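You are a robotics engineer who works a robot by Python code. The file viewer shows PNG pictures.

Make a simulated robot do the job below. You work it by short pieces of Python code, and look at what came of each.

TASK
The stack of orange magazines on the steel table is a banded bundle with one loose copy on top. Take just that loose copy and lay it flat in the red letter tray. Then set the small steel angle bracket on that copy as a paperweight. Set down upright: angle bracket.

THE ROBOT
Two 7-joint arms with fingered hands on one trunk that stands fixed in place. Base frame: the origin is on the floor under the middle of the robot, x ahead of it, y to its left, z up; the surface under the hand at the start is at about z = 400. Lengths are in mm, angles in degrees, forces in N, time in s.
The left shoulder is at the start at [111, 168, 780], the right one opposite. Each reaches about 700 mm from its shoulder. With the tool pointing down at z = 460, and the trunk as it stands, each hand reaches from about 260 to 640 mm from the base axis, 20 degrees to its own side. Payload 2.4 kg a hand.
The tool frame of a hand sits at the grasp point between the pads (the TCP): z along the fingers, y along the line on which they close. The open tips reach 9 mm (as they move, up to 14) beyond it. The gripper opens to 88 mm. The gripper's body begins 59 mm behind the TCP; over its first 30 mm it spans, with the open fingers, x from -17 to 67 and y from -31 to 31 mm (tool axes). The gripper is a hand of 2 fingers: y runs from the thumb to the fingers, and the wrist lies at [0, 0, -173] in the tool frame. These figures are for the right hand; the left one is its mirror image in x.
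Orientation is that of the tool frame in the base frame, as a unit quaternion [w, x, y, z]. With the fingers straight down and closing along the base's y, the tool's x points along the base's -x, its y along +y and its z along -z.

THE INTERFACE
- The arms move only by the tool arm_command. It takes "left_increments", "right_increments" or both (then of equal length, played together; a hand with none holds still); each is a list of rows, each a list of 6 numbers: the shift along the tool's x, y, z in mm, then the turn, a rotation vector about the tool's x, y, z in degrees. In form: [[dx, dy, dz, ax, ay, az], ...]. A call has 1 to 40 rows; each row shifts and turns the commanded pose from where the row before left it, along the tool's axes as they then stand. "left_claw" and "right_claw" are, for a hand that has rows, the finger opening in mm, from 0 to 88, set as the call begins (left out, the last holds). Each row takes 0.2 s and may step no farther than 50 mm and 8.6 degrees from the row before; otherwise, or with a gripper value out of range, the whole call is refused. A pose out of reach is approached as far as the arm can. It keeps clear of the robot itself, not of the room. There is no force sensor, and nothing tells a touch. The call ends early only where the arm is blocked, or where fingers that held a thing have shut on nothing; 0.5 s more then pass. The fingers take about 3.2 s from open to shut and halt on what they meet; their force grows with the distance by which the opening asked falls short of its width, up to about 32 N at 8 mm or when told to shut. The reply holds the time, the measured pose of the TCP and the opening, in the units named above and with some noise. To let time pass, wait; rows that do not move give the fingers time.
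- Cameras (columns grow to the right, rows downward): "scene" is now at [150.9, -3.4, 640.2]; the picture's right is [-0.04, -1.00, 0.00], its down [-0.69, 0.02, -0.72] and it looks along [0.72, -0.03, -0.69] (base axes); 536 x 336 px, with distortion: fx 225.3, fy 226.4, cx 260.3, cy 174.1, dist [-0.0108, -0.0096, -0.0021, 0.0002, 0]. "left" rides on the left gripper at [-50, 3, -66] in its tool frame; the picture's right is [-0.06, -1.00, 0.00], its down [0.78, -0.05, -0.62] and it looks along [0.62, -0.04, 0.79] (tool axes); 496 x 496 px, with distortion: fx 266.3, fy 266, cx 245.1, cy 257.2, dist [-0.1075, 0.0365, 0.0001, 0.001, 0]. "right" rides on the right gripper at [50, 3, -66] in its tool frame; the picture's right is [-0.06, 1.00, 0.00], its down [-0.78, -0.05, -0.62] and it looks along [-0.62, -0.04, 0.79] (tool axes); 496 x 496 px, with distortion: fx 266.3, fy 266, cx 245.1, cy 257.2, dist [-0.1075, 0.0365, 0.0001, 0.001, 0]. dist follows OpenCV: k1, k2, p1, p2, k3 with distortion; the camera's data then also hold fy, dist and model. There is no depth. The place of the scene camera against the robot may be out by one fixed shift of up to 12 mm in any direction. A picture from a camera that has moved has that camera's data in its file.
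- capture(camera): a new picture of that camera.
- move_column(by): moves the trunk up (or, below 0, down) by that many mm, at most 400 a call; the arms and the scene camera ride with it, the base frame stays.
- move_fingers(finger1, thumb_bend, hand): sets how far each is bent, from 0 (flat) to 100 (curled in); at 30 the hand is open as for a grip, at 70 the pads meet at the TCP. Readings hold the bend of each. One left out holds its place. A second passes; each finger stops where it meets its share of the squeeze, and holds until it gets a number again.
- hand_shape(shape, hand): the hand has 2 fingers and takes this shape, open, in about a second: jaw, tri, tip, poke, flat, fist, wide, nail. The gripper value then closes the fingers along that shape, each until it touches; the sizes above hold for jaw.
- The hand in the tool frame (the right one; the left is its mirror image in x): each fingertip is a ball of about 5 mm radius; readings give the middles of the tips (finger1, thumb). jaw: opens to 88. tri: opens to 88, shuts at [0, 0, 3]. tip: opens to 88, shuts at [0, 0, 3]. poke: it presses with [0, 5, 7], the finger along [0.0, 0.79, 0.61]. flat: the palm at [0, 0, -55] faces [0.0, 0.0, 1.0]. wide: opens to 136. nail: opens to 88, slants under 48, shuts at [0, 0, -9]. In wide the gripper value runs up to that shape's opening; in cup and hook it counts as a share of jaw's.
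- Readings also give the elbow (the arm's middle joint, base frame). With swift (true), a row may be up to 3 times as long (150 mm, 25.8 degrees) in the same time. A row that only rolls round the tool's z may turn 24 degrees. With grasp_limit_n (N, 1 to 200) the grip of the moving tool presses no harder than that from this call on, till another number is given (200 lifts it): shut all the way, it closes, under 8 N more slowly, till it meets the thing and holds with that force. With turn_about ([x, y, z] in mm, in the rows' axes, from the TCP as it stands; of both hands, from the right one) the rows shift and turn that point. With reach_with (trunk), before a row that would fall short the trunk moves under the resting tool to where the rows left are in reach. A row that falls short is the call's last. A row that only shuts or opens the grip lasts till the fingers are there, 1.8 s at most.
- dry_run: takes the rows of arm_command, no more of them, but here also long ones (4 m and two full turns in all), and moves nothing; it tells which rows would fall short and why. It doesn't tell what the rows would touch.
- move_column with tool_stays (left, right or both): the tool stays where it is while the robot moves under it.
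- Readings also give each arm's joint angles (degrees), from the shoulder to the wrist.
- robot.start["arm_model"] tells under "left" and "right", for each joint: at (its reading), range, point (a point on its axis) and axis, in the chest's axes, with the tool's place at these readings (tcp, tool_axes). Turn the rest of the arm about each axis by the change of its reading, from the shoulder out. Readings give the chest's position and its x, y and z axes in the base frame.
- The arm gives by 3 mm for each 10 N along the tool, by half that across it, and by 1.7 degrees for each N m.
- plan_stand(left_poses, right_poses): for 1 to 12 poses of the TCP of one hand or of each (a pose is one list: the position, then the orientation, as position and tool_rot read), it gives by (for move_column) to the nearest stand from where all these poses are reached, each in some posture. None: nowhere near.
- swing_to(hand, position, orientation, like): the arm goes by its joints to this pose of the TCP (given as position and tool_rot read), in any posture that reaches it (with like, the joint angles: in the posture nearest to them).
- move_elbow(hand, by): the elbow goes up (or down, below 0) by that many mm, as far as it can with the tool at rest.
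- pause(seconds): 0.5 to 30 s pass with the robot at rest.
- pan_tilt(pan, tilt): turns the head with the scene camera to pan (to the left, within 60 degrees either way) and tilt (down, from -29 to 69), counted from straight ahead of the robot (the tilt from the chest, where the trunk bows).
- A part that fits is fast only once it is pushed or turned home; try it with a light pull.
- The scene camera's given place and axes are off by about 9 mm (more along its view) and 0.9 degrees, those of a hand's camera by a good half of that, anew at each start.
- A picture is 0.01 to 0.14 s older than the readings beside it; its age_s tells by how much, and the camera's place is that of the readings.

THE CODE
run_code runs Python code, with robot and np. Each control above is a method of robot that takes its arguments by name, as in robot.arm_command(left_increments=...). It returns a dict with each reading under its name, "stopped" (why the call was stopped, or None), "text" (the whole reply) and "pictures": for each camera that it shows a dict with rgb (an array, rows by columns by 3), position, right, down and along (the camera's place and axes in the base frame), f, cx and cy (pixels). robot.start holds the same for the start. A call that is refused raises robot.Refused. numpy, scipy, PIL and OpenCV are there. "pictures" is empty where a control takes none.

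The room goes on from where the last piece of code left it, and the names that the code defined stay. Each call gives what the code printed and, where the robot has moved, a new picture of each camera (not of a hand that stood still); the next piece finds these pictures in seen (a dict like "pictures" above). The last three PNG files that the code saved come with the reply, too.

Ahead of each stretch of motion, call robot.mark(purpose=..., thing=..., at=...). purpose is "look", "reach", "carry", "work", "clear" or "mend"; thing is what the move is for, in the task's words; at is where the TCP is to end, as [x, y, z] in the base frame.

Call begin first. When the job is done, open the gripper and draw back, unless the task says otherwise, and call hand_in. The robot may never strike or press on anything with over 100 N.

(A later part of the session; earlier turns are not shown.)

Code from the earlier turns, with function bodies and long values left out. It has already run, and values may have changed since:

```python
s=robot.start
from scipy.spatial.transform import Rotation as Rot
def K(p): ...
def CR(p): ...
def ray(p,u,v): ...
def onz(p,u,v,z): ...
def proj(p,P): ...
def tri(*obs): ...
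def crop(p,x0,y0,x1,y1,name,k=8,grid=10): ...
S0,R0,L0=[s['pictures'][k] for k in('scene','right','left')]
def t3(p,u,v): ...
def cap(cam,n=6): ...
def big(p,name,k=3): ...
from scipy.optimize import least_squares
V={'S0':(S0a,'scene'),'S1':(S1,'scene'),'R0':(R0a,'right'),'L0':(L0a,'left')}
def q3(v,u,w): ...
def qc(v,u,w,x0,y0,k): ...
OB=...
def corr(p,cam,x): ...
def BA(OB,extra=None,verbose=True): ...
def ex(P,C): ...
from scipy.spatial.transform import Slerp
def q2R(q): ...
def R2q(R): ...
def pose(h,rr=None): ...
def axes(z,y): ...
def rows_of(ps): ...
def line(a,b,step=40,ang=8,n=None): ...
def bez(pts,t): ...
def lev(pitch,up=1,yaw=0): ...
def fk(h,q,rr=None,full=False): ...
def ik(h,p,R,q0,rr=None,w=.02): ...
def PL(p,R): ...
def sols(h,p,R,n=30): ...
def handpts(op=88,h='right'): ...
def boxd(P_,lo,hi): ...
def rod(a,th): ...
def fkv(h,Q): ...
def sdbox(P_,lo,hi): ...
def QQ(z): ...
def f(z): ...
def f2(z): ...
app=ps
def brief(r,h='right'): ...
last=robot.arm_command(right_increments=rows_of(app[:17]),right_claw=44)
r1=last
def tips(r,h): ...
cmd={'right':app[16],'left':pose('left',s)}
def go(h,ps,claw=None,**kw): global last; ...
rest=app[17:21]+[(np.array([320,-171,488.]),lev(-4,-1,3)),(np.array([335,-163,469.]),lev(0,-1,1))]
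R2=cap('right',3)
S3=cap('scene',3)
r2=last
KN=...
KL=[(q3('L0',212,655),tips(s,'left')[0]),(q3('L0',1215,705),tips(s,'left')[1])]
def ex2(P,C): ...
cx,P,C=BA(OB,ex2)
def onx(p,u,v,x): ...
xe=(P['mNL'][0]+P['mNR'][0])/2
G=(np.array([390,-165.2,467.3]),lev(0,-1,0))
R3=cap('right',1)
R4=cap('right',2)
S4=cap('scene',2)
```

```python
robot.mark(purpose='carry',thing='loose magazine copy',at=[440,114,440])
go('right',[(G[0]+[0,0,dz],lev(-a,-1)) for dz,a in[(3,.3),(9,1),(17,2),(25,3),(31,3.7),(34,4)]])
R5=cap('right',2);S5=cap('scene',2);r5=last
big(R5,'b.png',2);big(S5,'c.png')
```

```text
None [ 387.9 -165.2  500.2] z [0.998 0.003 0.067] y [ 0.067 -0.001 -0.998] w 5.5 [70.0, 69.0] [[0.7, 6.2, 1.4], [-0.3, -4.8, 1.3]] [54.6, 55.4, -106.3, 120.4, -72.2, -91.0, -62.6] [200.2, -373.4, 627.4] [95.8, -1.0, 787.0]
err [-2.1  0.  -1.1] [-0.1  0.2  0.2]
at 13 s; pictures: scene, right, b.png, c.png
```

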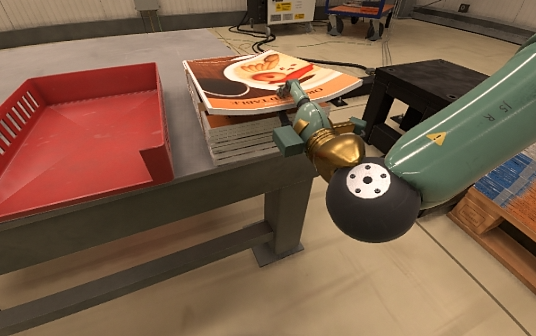

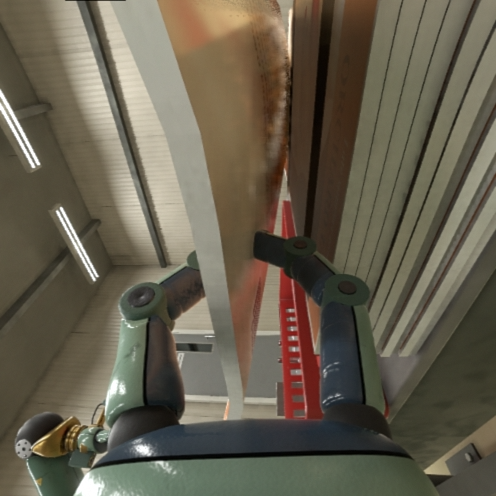

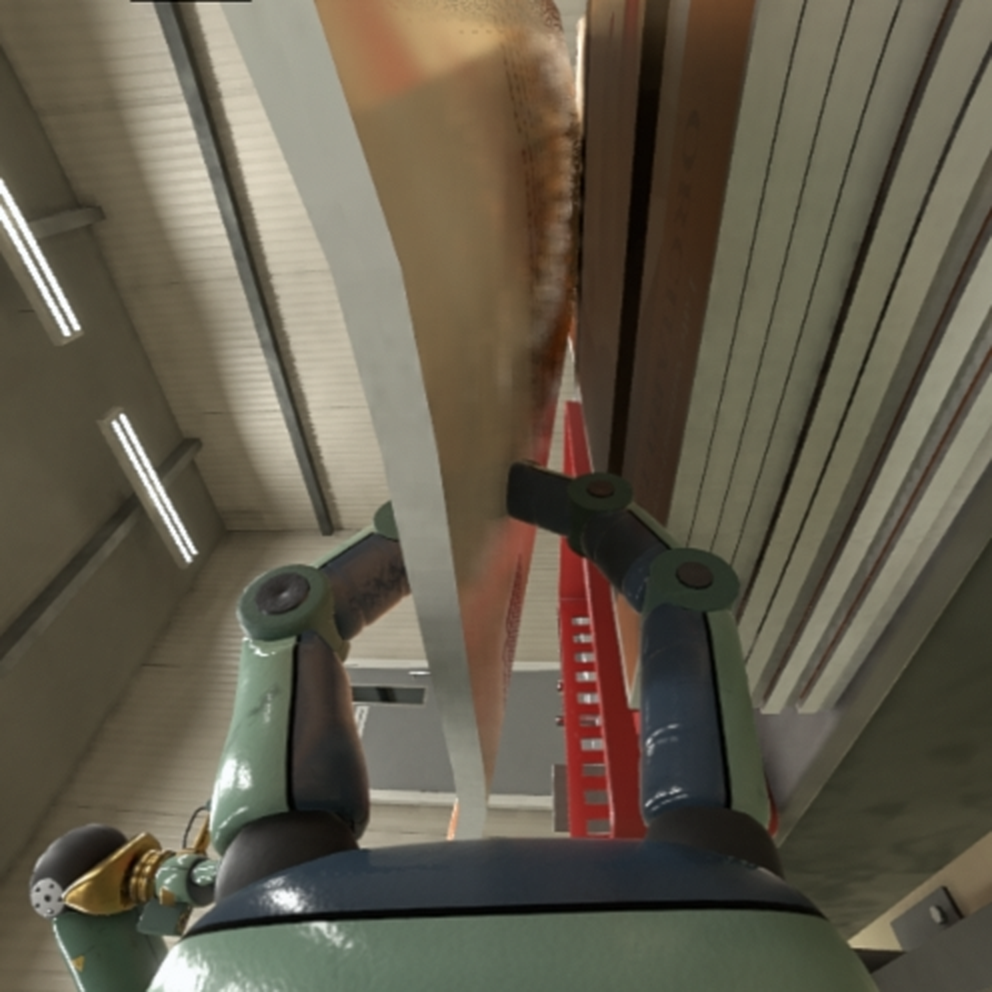

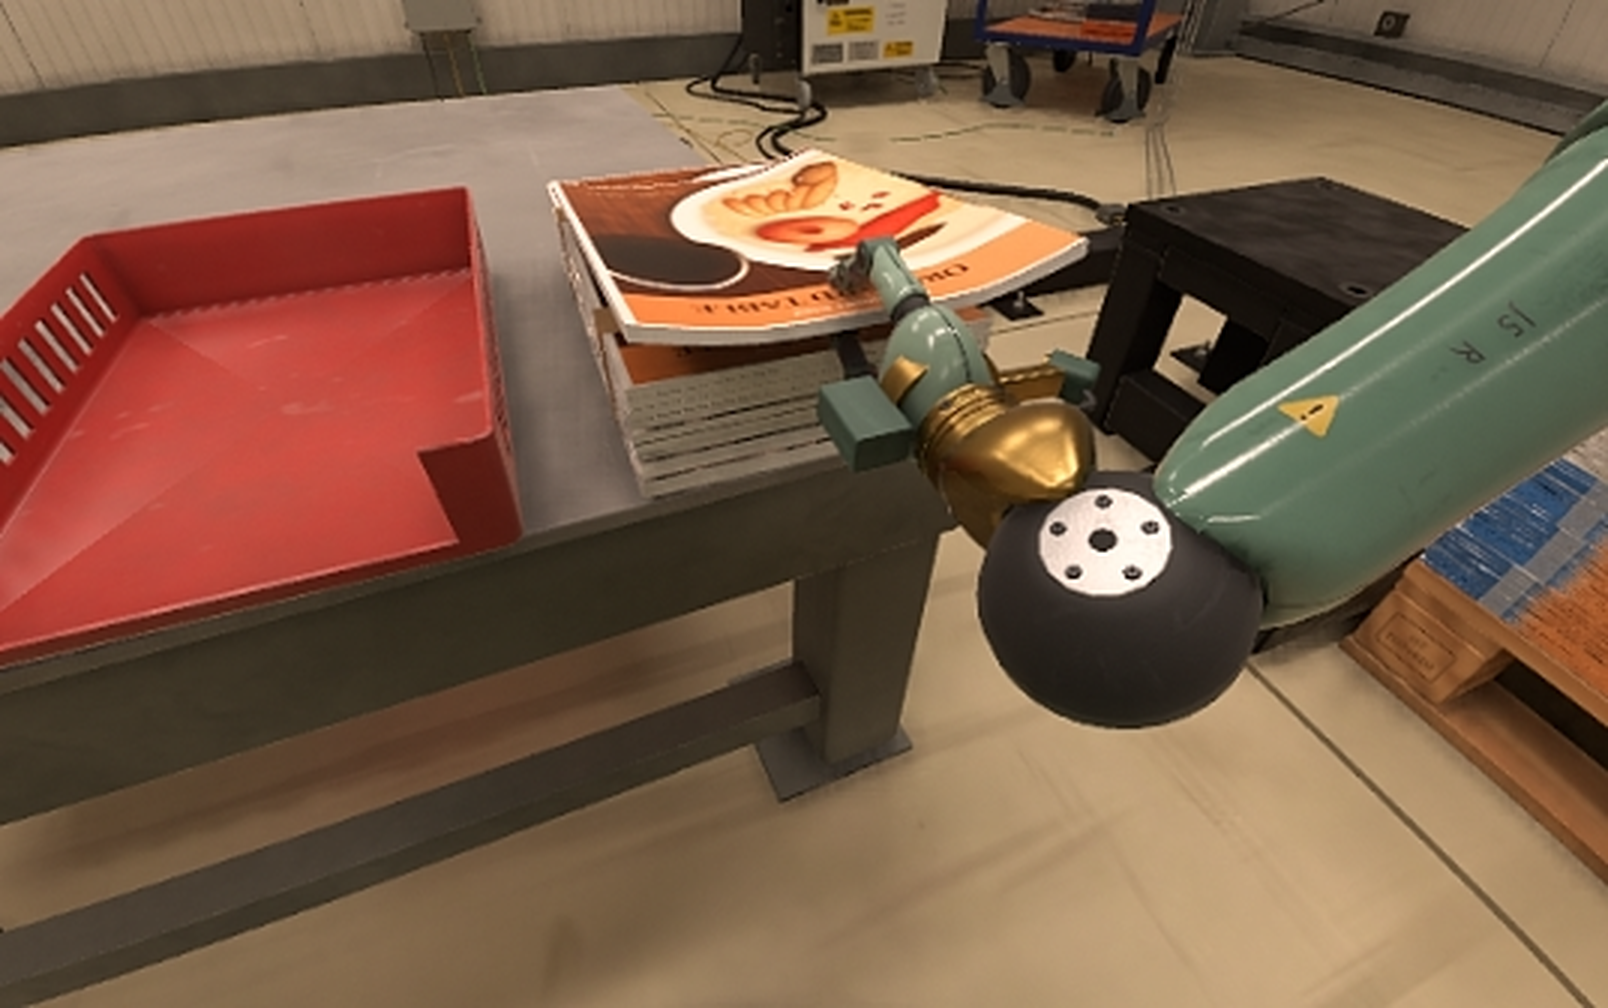

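```python
for pit,z in[(-15,575),(-20,570),(-25,560),(-15,600),(-22,590)]:
    ps=[cmd['right'],([399,-165,538],lev(-15,-1)),([410,-165,z],lev(pit,-1)),([430,-70,z],lev(pit,-1)),([445,20,z],lev(pit,-1)),([448,114,z],lev(pit,-1)),([448,114,500],lev(-12,-1)),([442,114,460],lev(5,-1)),([440,114,435],lev(22,-1)),([465,114,458],lev(35,-1)),([410,114,458],lev(35,-1)),([400,50,560],lev(45,-1))]
    print(pit,z,robot.dry_run(right_increments=rows_of(ps))['text'].split('\n')[0])
```

```text
-15 575 every row is in reach
-20 570 every row is in reach
-25 560 every row is in reach
-15 600 every row is in reach
-22 590 every row is in reach
at 13 s; pictures: scene
```

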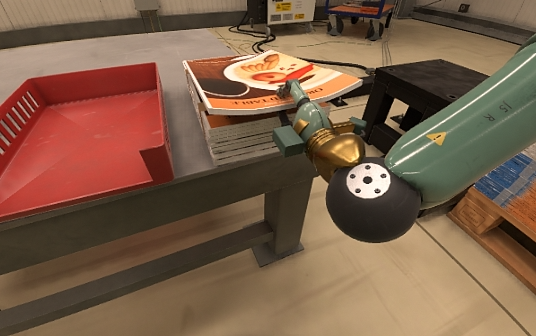

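```python
def ease(a,b,n):
    sl=Slerp([0,1],Rot.concatenate([a[1],b[1]]));t=np.arange(1,n+1)/n;t=np.clip(.35*t+.65*(3*t*t-2*t**3),0,1)
    return [(np.array(a[0],float)+(np.array(b[0],float)-a[0])*u,sl(u)) for u in t]
go('right',ease(cmd['right'],([399,-165.2,538],lev(-18,-1)),8))
R6=cap('right',2);S6=cap('scene',2);r6=last
big(R6,'b.png',2);big(S6,'c.png')
```

```text
None [ 398.2 -165.8  536.3] z [0.951 0.004 0.31 ] y [ 0.31   0.003 -0.951] w 6.7 [71.0, 67.0] [[-0.2, 5.3, 1.0], [-0.1, -6.2, 2.4]] [56.8, 54.2, -105.9, 117.4, -82.3, -96.2, -61.3] [206.9, -372.2, 628.4] [95.9, -1.0, 787.2]
err [-0.8 -0.6 -1.7] [ 0.1 -0.1  0.2]
at 15 s; pictures: scene, right, b.png, c.png
```

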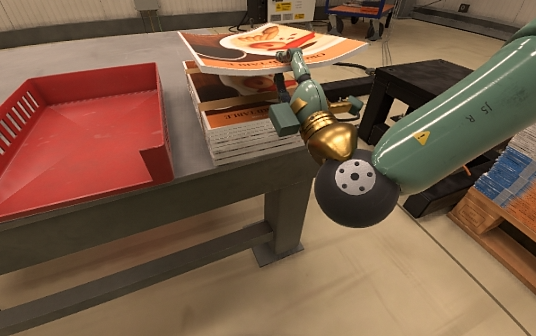

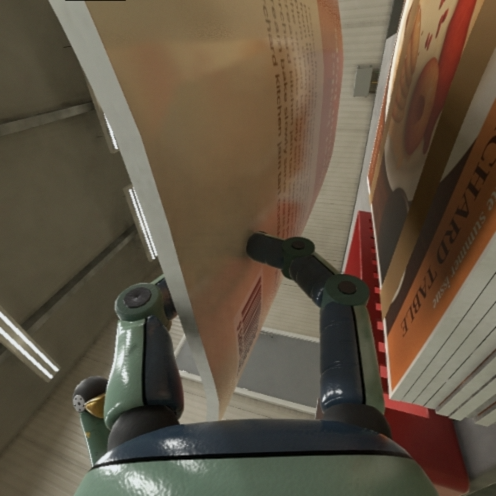

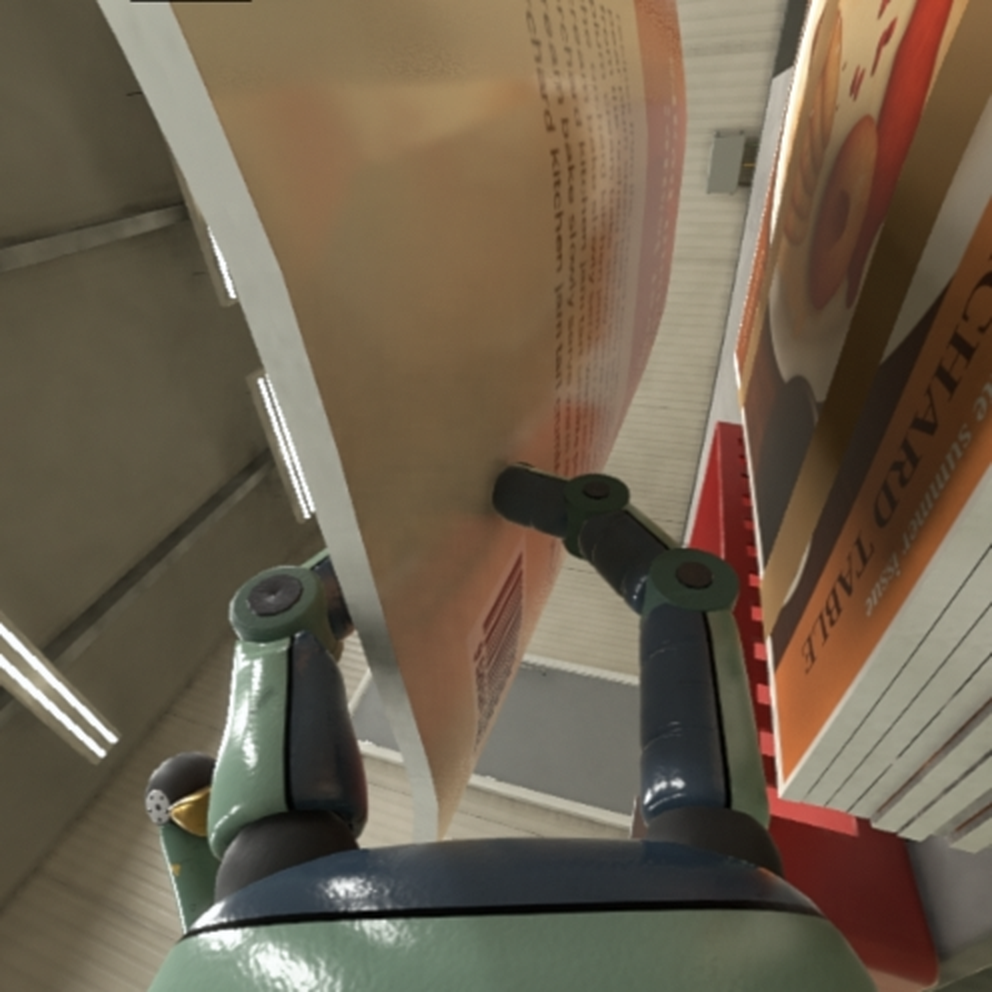

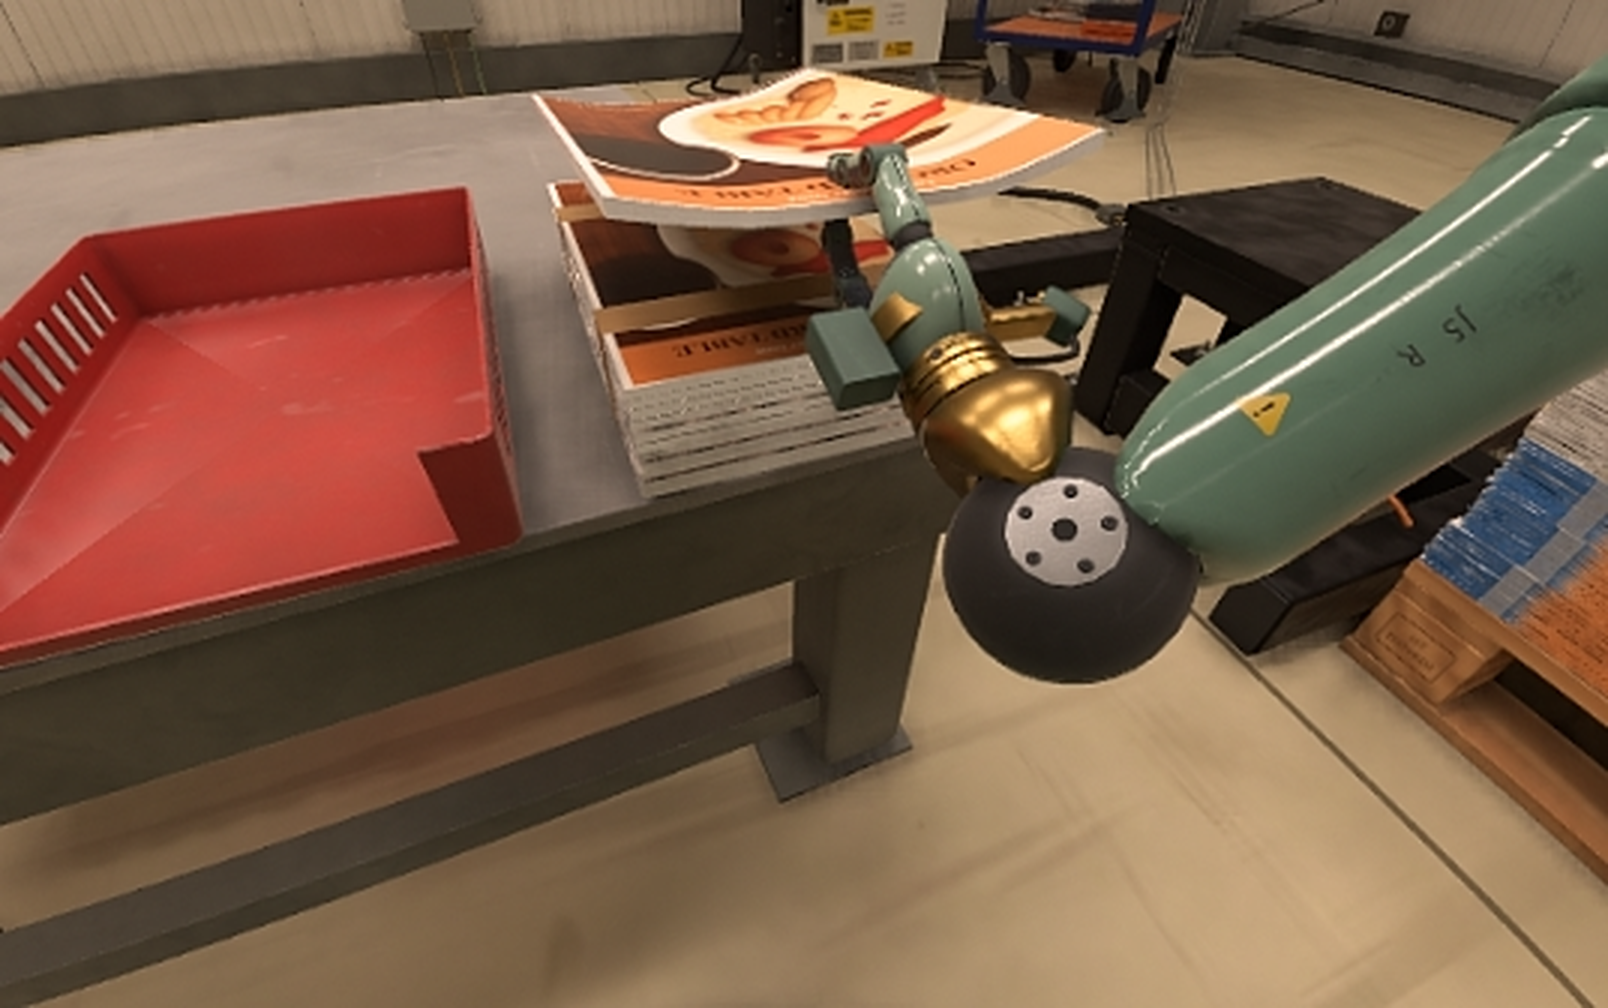

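```python
MK=['mNL','mNR','mFL','mFR','donut']
M0=np.array([355.,-165.3,467.2]); MM={k:P[k]-M0 for k in MK+['bandL','bandR']}
def magpose(p,obs,init,cam='scene'):
    c=corr(p,cam,cx)
    def f(z):
        R=Rot.from_rotvec(np.radians(z[3:]))
        return np.concatenate([proj(c,z[:3]+R.apply(MM[k]))[0]-[(u+.5)/3-.5,(v+.5)/3-.5] for k,(u,v) in obs.items()])
    o=least_squares(f,np.r_[init,0,0,0.]);R=Rot.from_rotvec(np.radians(o.x[3:]))
    print('near-edge mid',o.x[:3].round(1),'rot',o.x[3:].round(1),'res',np.abs(o.fun).max().round(1),{k:(o.x[:3]+R.apply(MM[k])).round().tolist() for k in MK[:4]})
    return o.x
m=magpose(S6,{'mNL':(598,197),'mNR':(1105,131),'mFL':(531,94),'mFR':(808,68),'donut':(803,134)},[365,-165,537])
assert abs(m[3])<4 and abs(m[5])<4 and m[4]<7
a=cmd['right'];N=18
t=np.arange(1,N+1)/N;t=3*t*t-2*t**3
ps=[(bez([a[0],[410,-80,545],[438,40,545],[438,114,528]],u),a[1]) for u in t]
print(robot.dry_run(right_increments=rows_of([a]+ps))['text'])
go('right',ps)
last=robot.pan_tilt(pan=12,tilt=40)
R7=cap('right',1);S7=cap('scene',2);r7=last
big(R7,'b.png',2);big(S7,'c.png')
```

```text
near-edge mid [ 361.4 -163.3  544.4] rot [ 0.3  4.7 -0.3] res 0.8 {'mNL': [363.0, -67.0, 558.0], 'mNR': [363.0, -260.0, 562.0], 'mFL': [673.0, -69.0, 533.0], 'mFR': [670.0, -261.0, 537.0]}
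every row is in reach
right fingertips at the last pose, as now bent (base frame): [[439.0, 113.0, 524.0], [436.0, 113.0, 536.0]]
None [437.4 113.3 528.3] z [0.952 0.001 0.305] y [ 0.305  0.001 -0.952] w 6.4 [71.0, 67.0] [[0.3, 4.9, 1.9], [-0.1, -6.2, 2.4]] [54.7, -3.0, -97.2, 76.6, -73.5, -94.0, -78.0] [255.4, -127.0, 553.1] [94.1, 2.1, 785.8]
err [-0.6 -0.7  0.3] [0.  0.2 0.1]
at 21 s; pictures: scene, right, b.png, c.png
```

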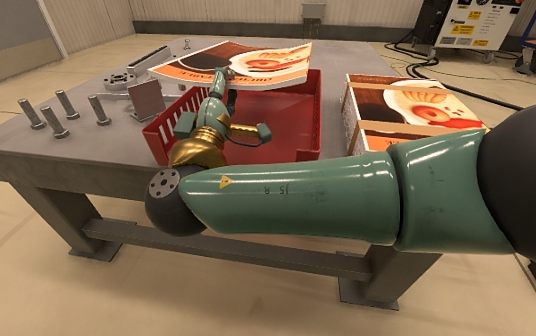

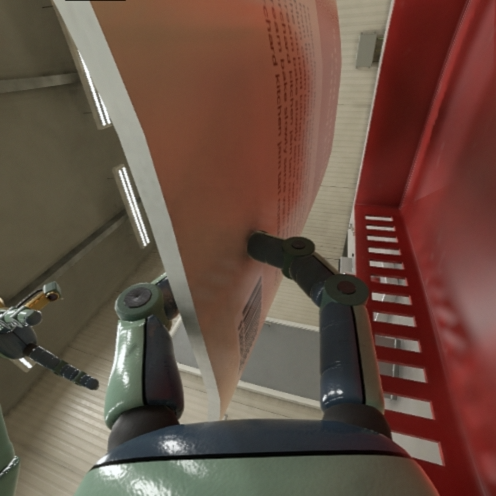

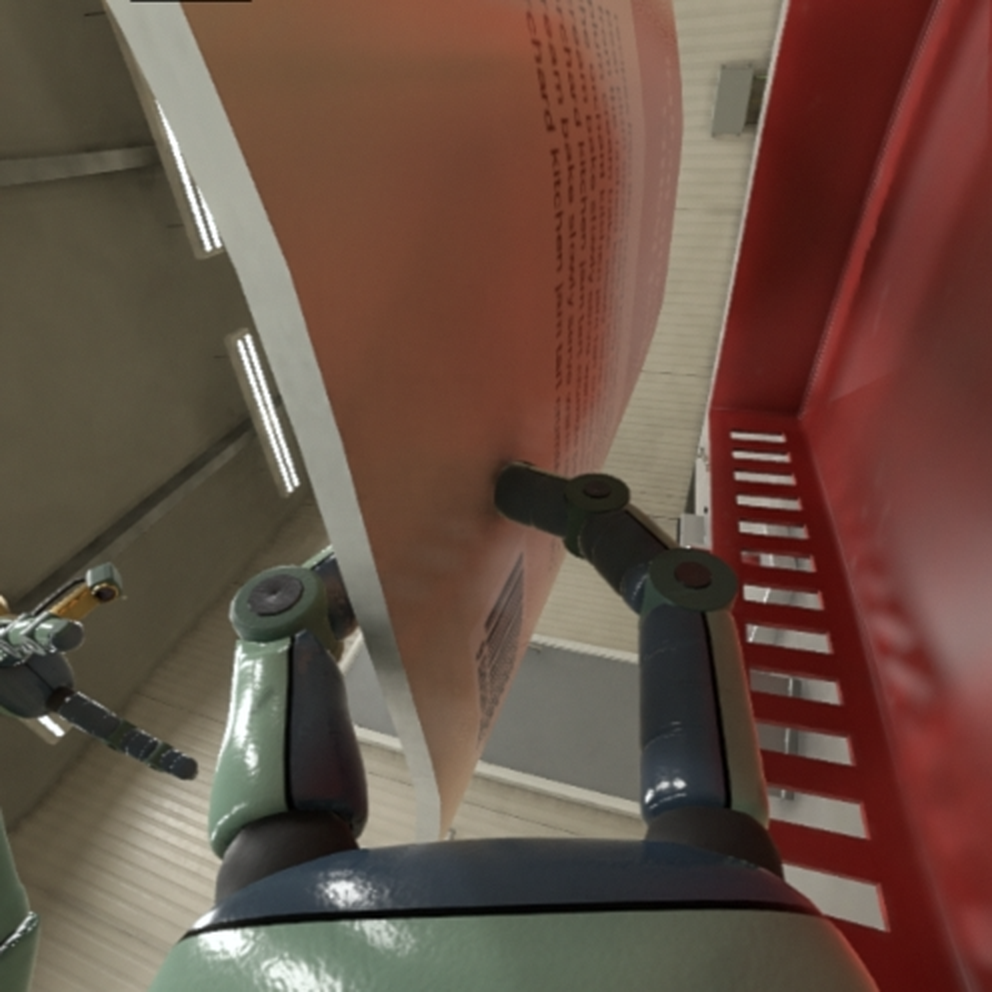

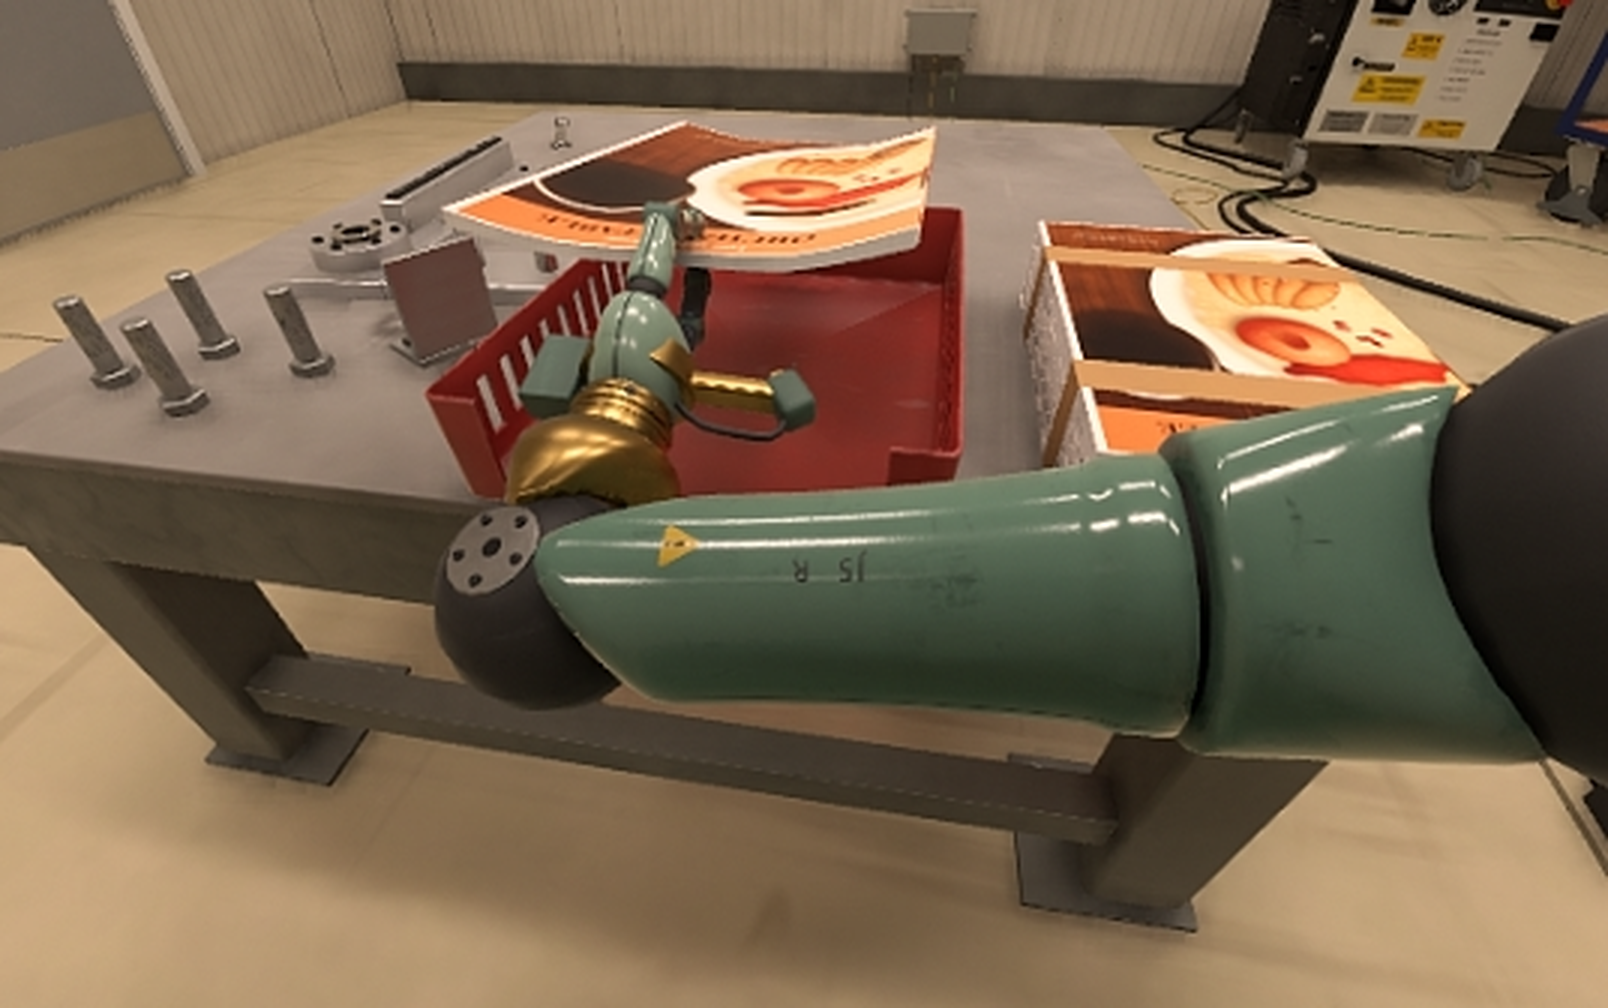

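```python
m=magpose(S7,{'mNL':(442,209),'mNR':(921,227),'mFL':(685,121),'mFR':(936,126),'donut':(790,188)},[400,114,537])
c=corr(S7,'scene',cx)
for k,(u,v) in {'tFR':(962,210),'tNR':(958,455),'tNL':(426,393),'tNRi':(890,449)}.items(): print(k,onz(c,u/3-.33,v/3-.33,465.4).round(1),P[k].round(1))
assert abs(m[3])<4 and abs(m[5])<2.5 and abs(m[0]-401)<5 and abs(m[1]-115)<6
ps=ease(cmd['right'],([449,113.5,480],lev(-7,-1)),8)
go('right',ps)
R8=cap('right',1);S8=cap('scene',2);r8=last
big(R8,'b.png',2);big(S8,'c.png')
```

```text
near-edge mid [402.5 112.6 533.8] rot [0.  4.5 0. ] res 0.5 {'mNL': [403.0, 209.0, 548.0], 'mNR': [404.0, 17.0, 551.0], 'mFL': [713.0, 209.0, 523.0], 'mFR': [712.0, 17.0, 527.0]}
tFR [732.6 -10.9 465.4] [729.5 -10.  465.7]
tNR [390.5 -10.9 465.4] [389.4 -11.1 465.5]
tNL [391.9 240.1 465.4] [389.8 238.4 465.5]
tNRi [389.2  17.5 465.4] [388.3  16.6 465. ]
None [447.  112.4 481.1] z [0.992 0.002 0.124] y [ 0.124 -0.002 -0.992] w 5.9 [71.0, 68.0] [[0.3, 4.9, 1.9], [-0.1, -6.2, 2.4]] [51.6, -3.7, -94.4, 71.9, -66.5, -88.3, -75.2] [243.5, -122.3, 545.8] [94.1, 2.1, 785.8]
err [-2.  -1.1  1.1] [-0.1 -0.1  0.1]
at 23 s; pictures: scene, right, b.png, c.png
```

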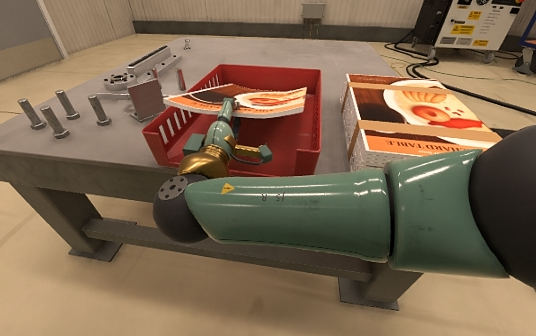

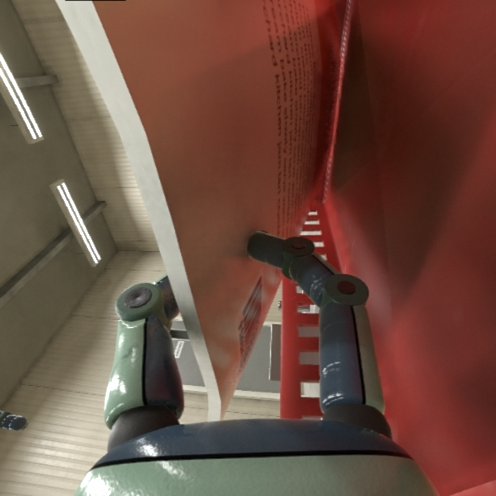

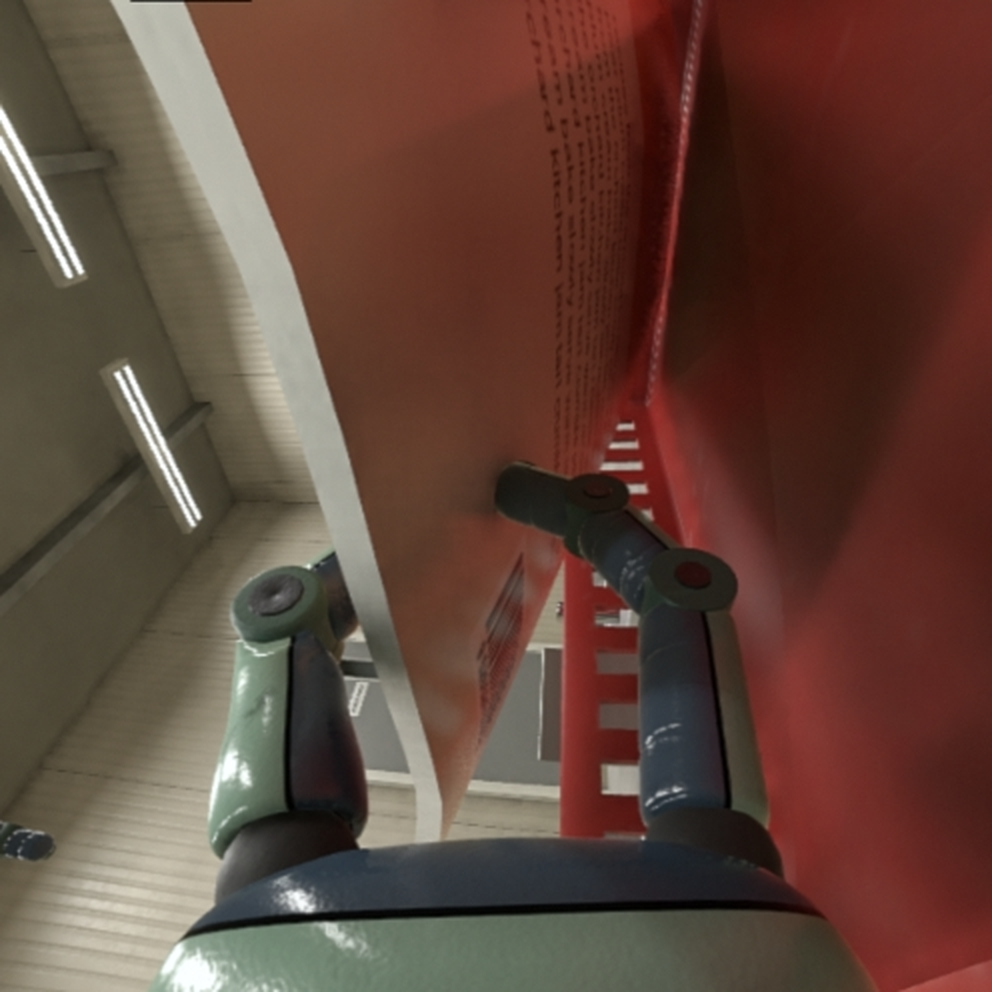

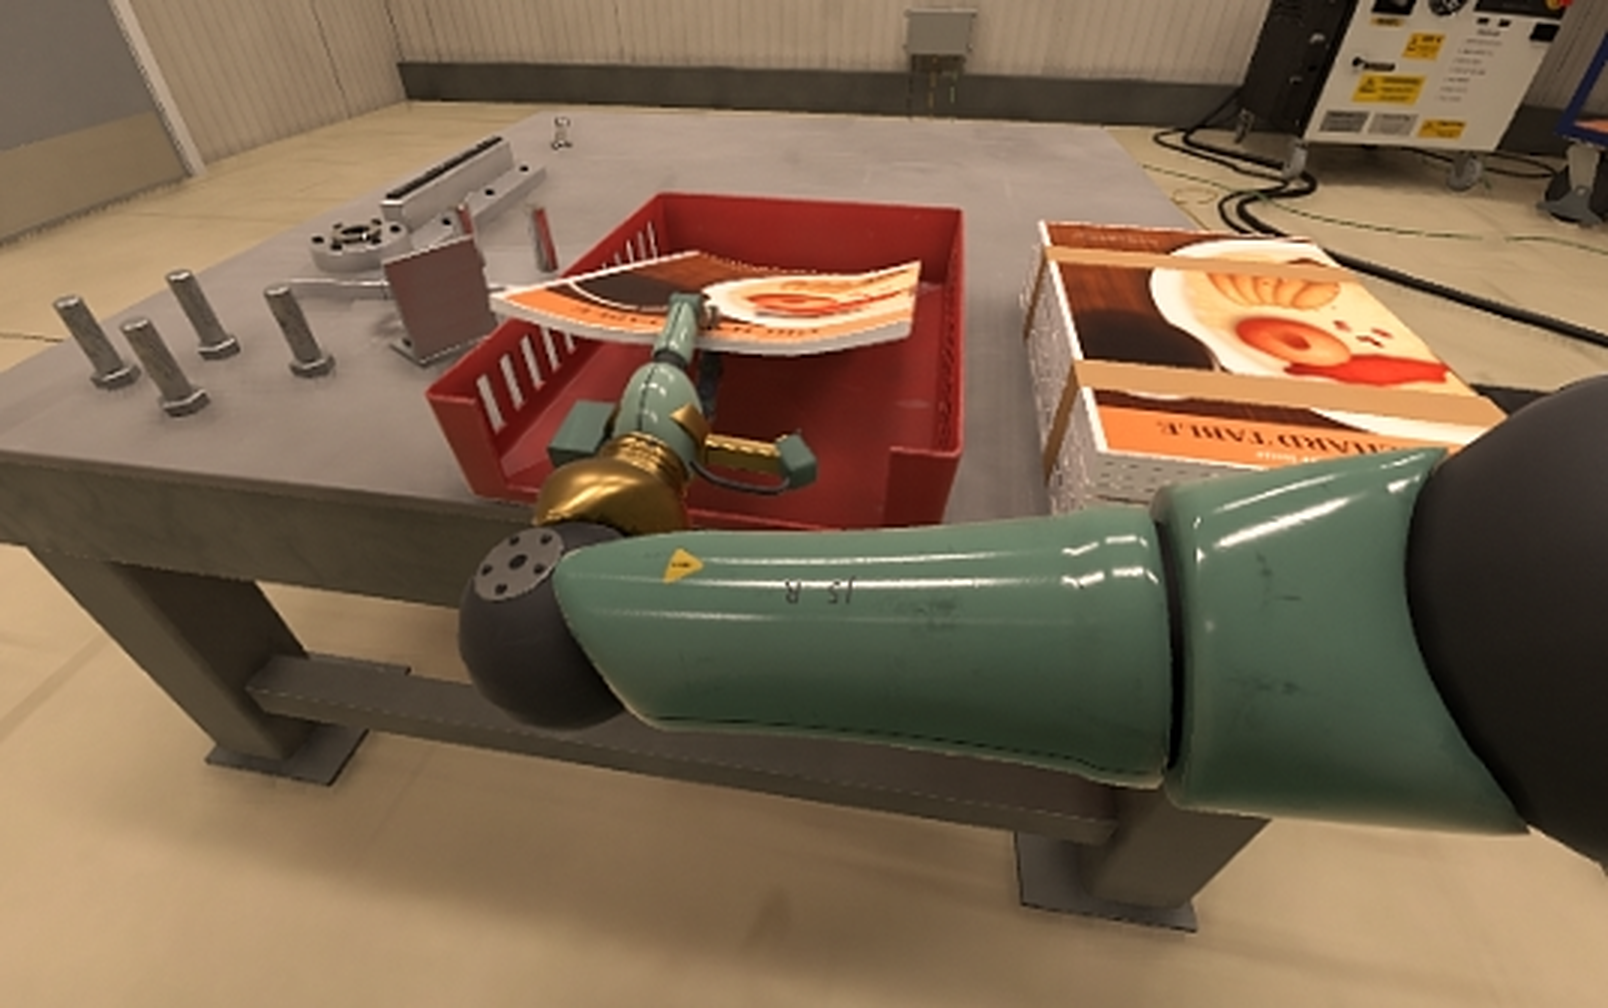

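```python
m=magpose(S8,{'mNL':(490,299),'mNR':(912,321),'mFL':(696,251),'mFR':(921,261),'donut':(790,300)},[415,114,490])
def tooljoint(p,rr,u,w,x=7,h='right'):
    pr,Rr=pose(h,rr);o,d=ray(corr(p,h,cx),u,w);o=Rr.inv().apply(o-pr);d=Rr.inv().apply(d);return (o+d*(x-o[0])/d[0]).round(1)
print('shut mid',tooljoint(R8,r8,693/2,573/2),'outer',tooljoint(R8,r8,738/2,578/2),'dist',tooljoint(R8,r8,597/2,490/2),'base outer',tooljoint(R8,r8,768/2,805/2,3))
print('44 mid',tooljoint(R2,r2,1179/3,891/3),'dist',tooljoint(R2,r2,1063/3,739/3))
print('88 mid',tooljoint(R0,s,1197/3,898/3),'dist',tooljoint(R0,s,1178/3,745/3))
a=cmd['right'];N=9;t=np.arange(1,N+1)/N;t=.35*t+.65*(3*t*t-2*t**3)
ps=[]
for u in t:
    z=480+(437-480)*u;x=449+np.sqrt(275**2-69**2)-np.sqrt(275**2-(z-411)**2)+2*u
    ps.append((np.array([x,113.5,z]),lev(-7+27*u,-1)))
print(ps[-1][0])
go('right',ps,grasp_limit_n=12)
R9=cap('right',1);S9=cap('scene',2);r9=last
big(R9,'b.png',2);big(S9,'c.png')
```

```text
near-edge mid [413.  111.7 492.2] rot [-0.4 15.   0.3] res 1.2 {'mNL': [416.0, 208.0, 505.0], 'mNR': [418.0, 16.0, 510.0], 'mFL': [716.0, 209.0, 424.0], 'mFR': [716.0, 17.0, 430.0]}
shut mid [  7.   24.7 -28.5] outer [  7.   30.1 -29.8] dist [ 7.  15.6 -9.8] base outer [  3.   24.8 -55.5]
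44 mid [  7.   36.7 -30.9] dist [ 7.  33.8 -9.2]
88 mid [  7.   37.7 -33.4] dist [  7.   45.2 -13.1]
[443.43478003 113.5        437.        ]
None [441.6 113.2 437.9] z [ 0.938 -0.001 -0.346] y [-0.346 -0.001 -0.938] w 0.7 [66.0, 72.0] [[0.3, 8.2, 5.3], [0.0, -1.1, -0.3]] [49.1, -1.7, -86.5, 81.6, -43.1, -82.6, -87.9] [236.2, -131.4, 545.5] [94.0, 2.1, 785.9]
err [-1.8 -0.3  0.9] [-0.1  0.2 -0. ]
at 25 s; pictures: scene, right, b.png, c.png
```

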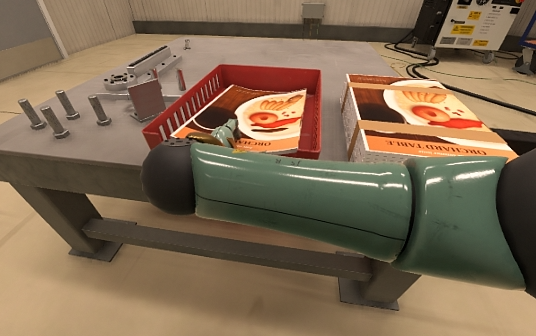

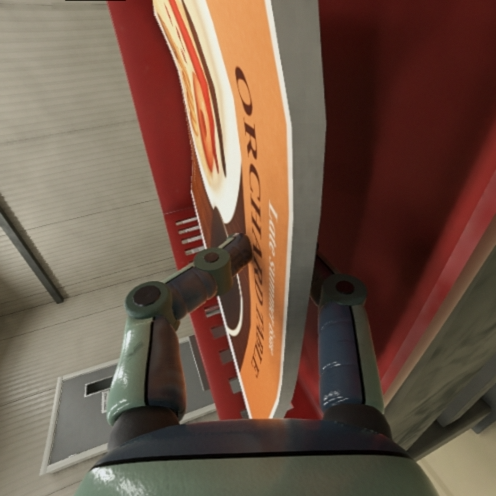

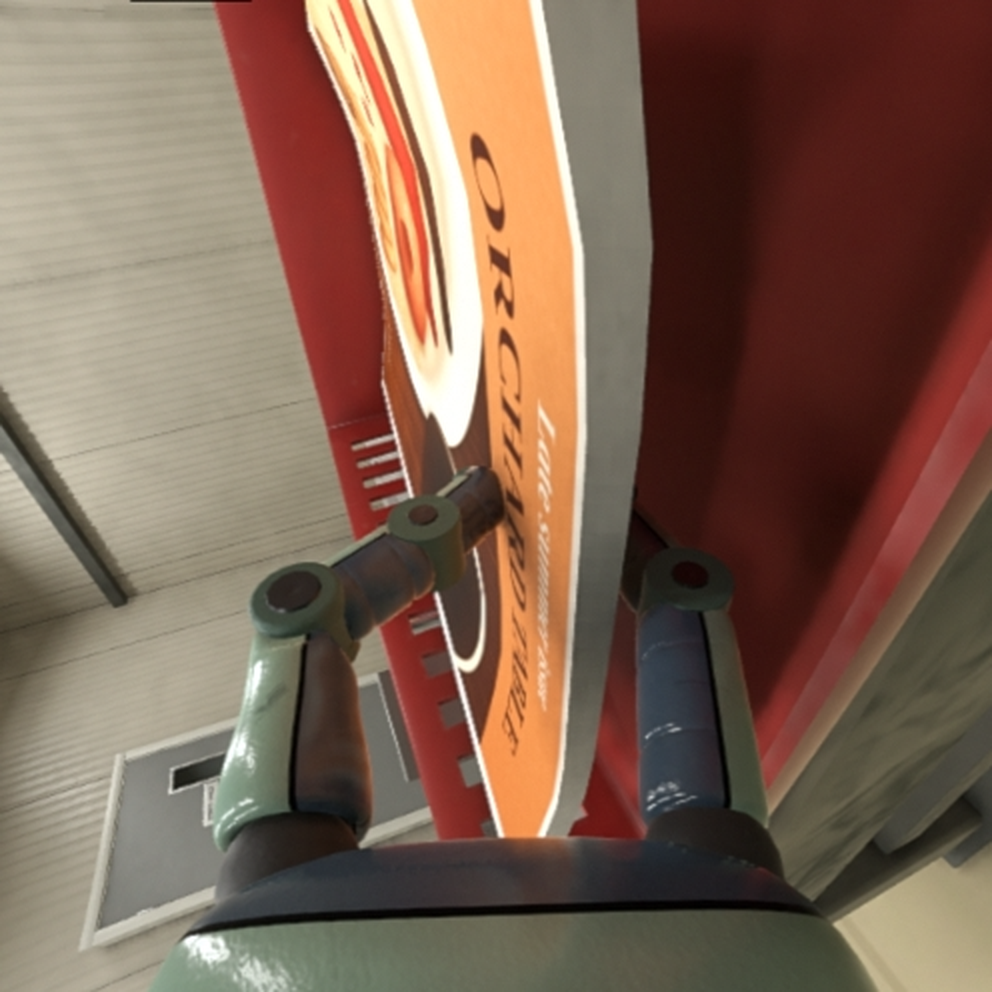

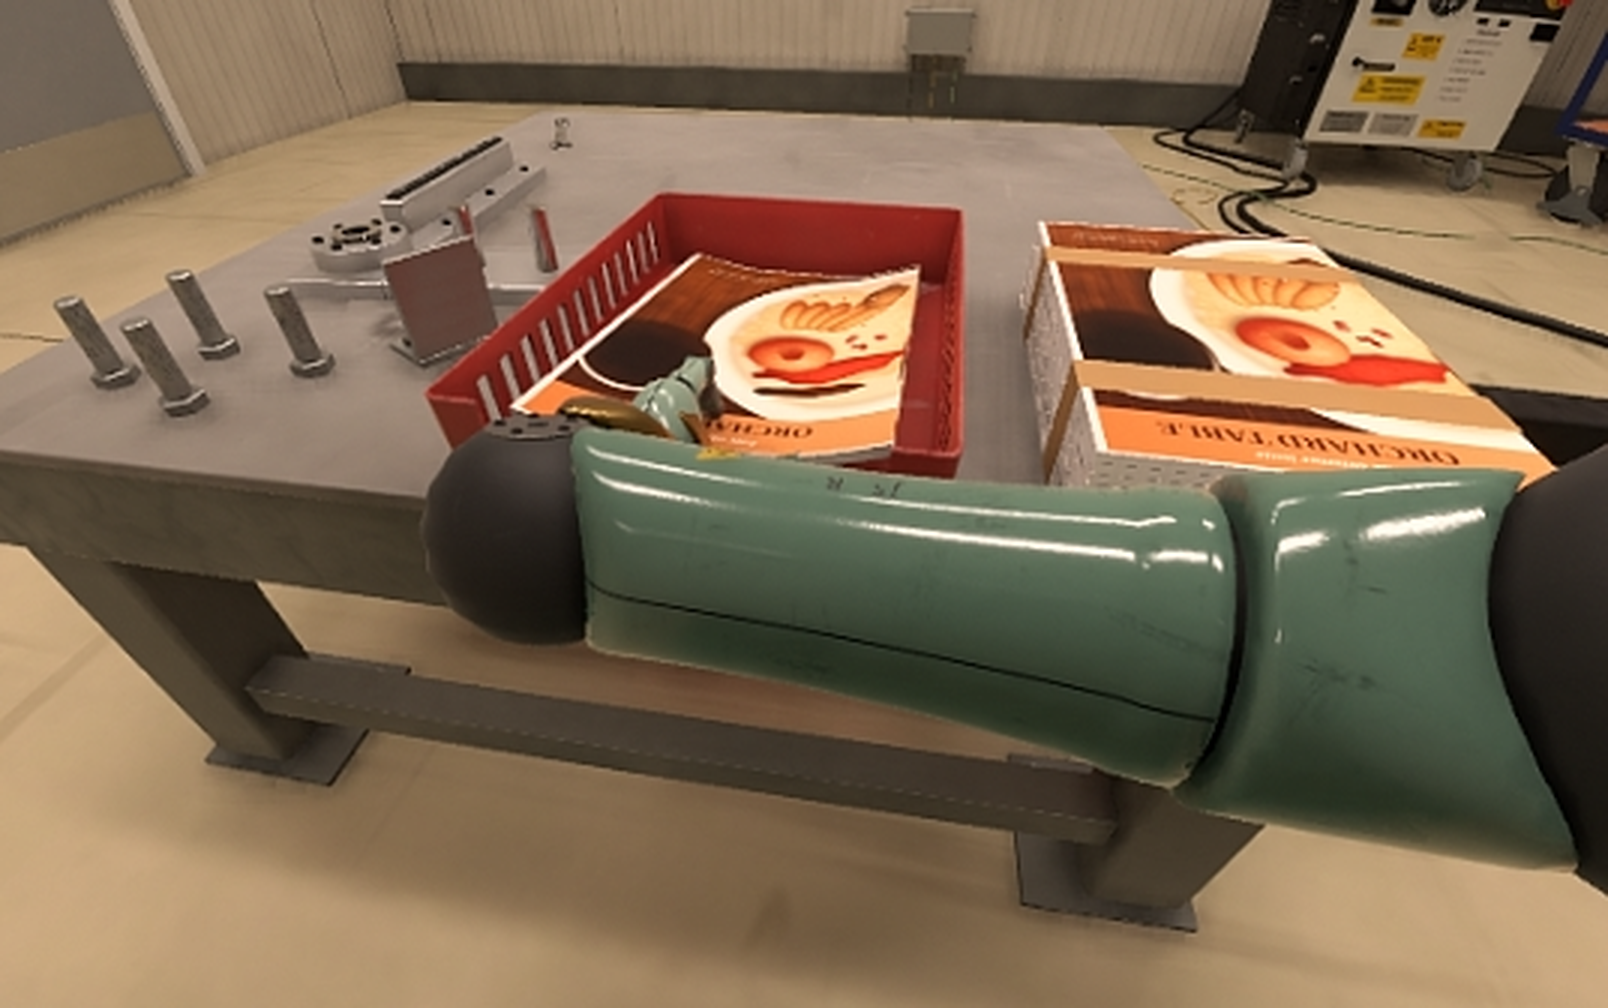

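```python
m=magpose(S9,{'mNL':(511,407),'mNR':(892,444),'mFL':(697,254),'mFR':(920,265),'donut':(792,353)},[408,114,440])
robot.mark(purpose='clear',thing='loose magazine copy',at=[400,113,462])
t0=last['time']
go('right',line(cmd['right'],([455,113.5,448],lev(26,-1)),n=6),claw=44)
print(last['time']-t0,tips(last,'right'))
Ra=cap('right',1);big(Ra,'a.png',2)
go('right',line(cmd['right'],([456,113.5,461],lev(32,-1)),n=6),claw=80)
print(tips(last,'right'))
R10=cap('right',1);S10=cap('scene',2);r10=last
big(R10,'b.png',2);big(S10,'c.png')
```

```text
near-edge mid [408.2 113.3 437.2] rot [ 0.1  5.4 -0.2] res 0.4 {'mNL': [409.0, 209.0, 451.0], 'mNR': [410.0, 17.0, 455.0], 'mFL': [719.0, 208.0, 422.0], 'mFR': [717.0, 17.0, 426.0]}
None [454.5 113.4 449.2] z [ 0.901  0.002 -0.435] y [-0.435  0.002 -0.901] w 46.4 [48.0, 49.0] [[0.1, 30.2, 2.7], [-0.4, -27.2, 2.1]] [50.8, -1.5, -82.3, 85.1, -35.3, -82.7, -94.1] [246.2, -132.3, 548.5] [94.0, 2.1, 785.9]
err [-0.5 -0.1  1.2] [ 0.1 -0.2  0.1]
1.8000000000000007 [[443.80384703 113.35187193 420.82871178]
 [468.21437208 113.76413397 472.78375298]]
None [453.3 112.  460.2] z [ 0.848  0.001 -0.53 ] y [-0.53  -0.001 -0.848] w 80.7 [32.0, 33.0] [[0.0, 47.8, 2.5], [0.4, -46.6, 3.3]] [51.7, -1.5, -78.8, 89.8, -27.8, -85.8, -100.6] [250.0, -136.3, 551.7] [93.9, 2.1, 785.9]
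err [-2.7 -1.5 -0.8] [-0.  -0.   0.1]
[[430.10656728 111.94260838 418.32934936]
 [480.7783188  111.65988546 497.98142821]]
at 28 s; pictures: scene, right, a.png, b.png, c.png
```

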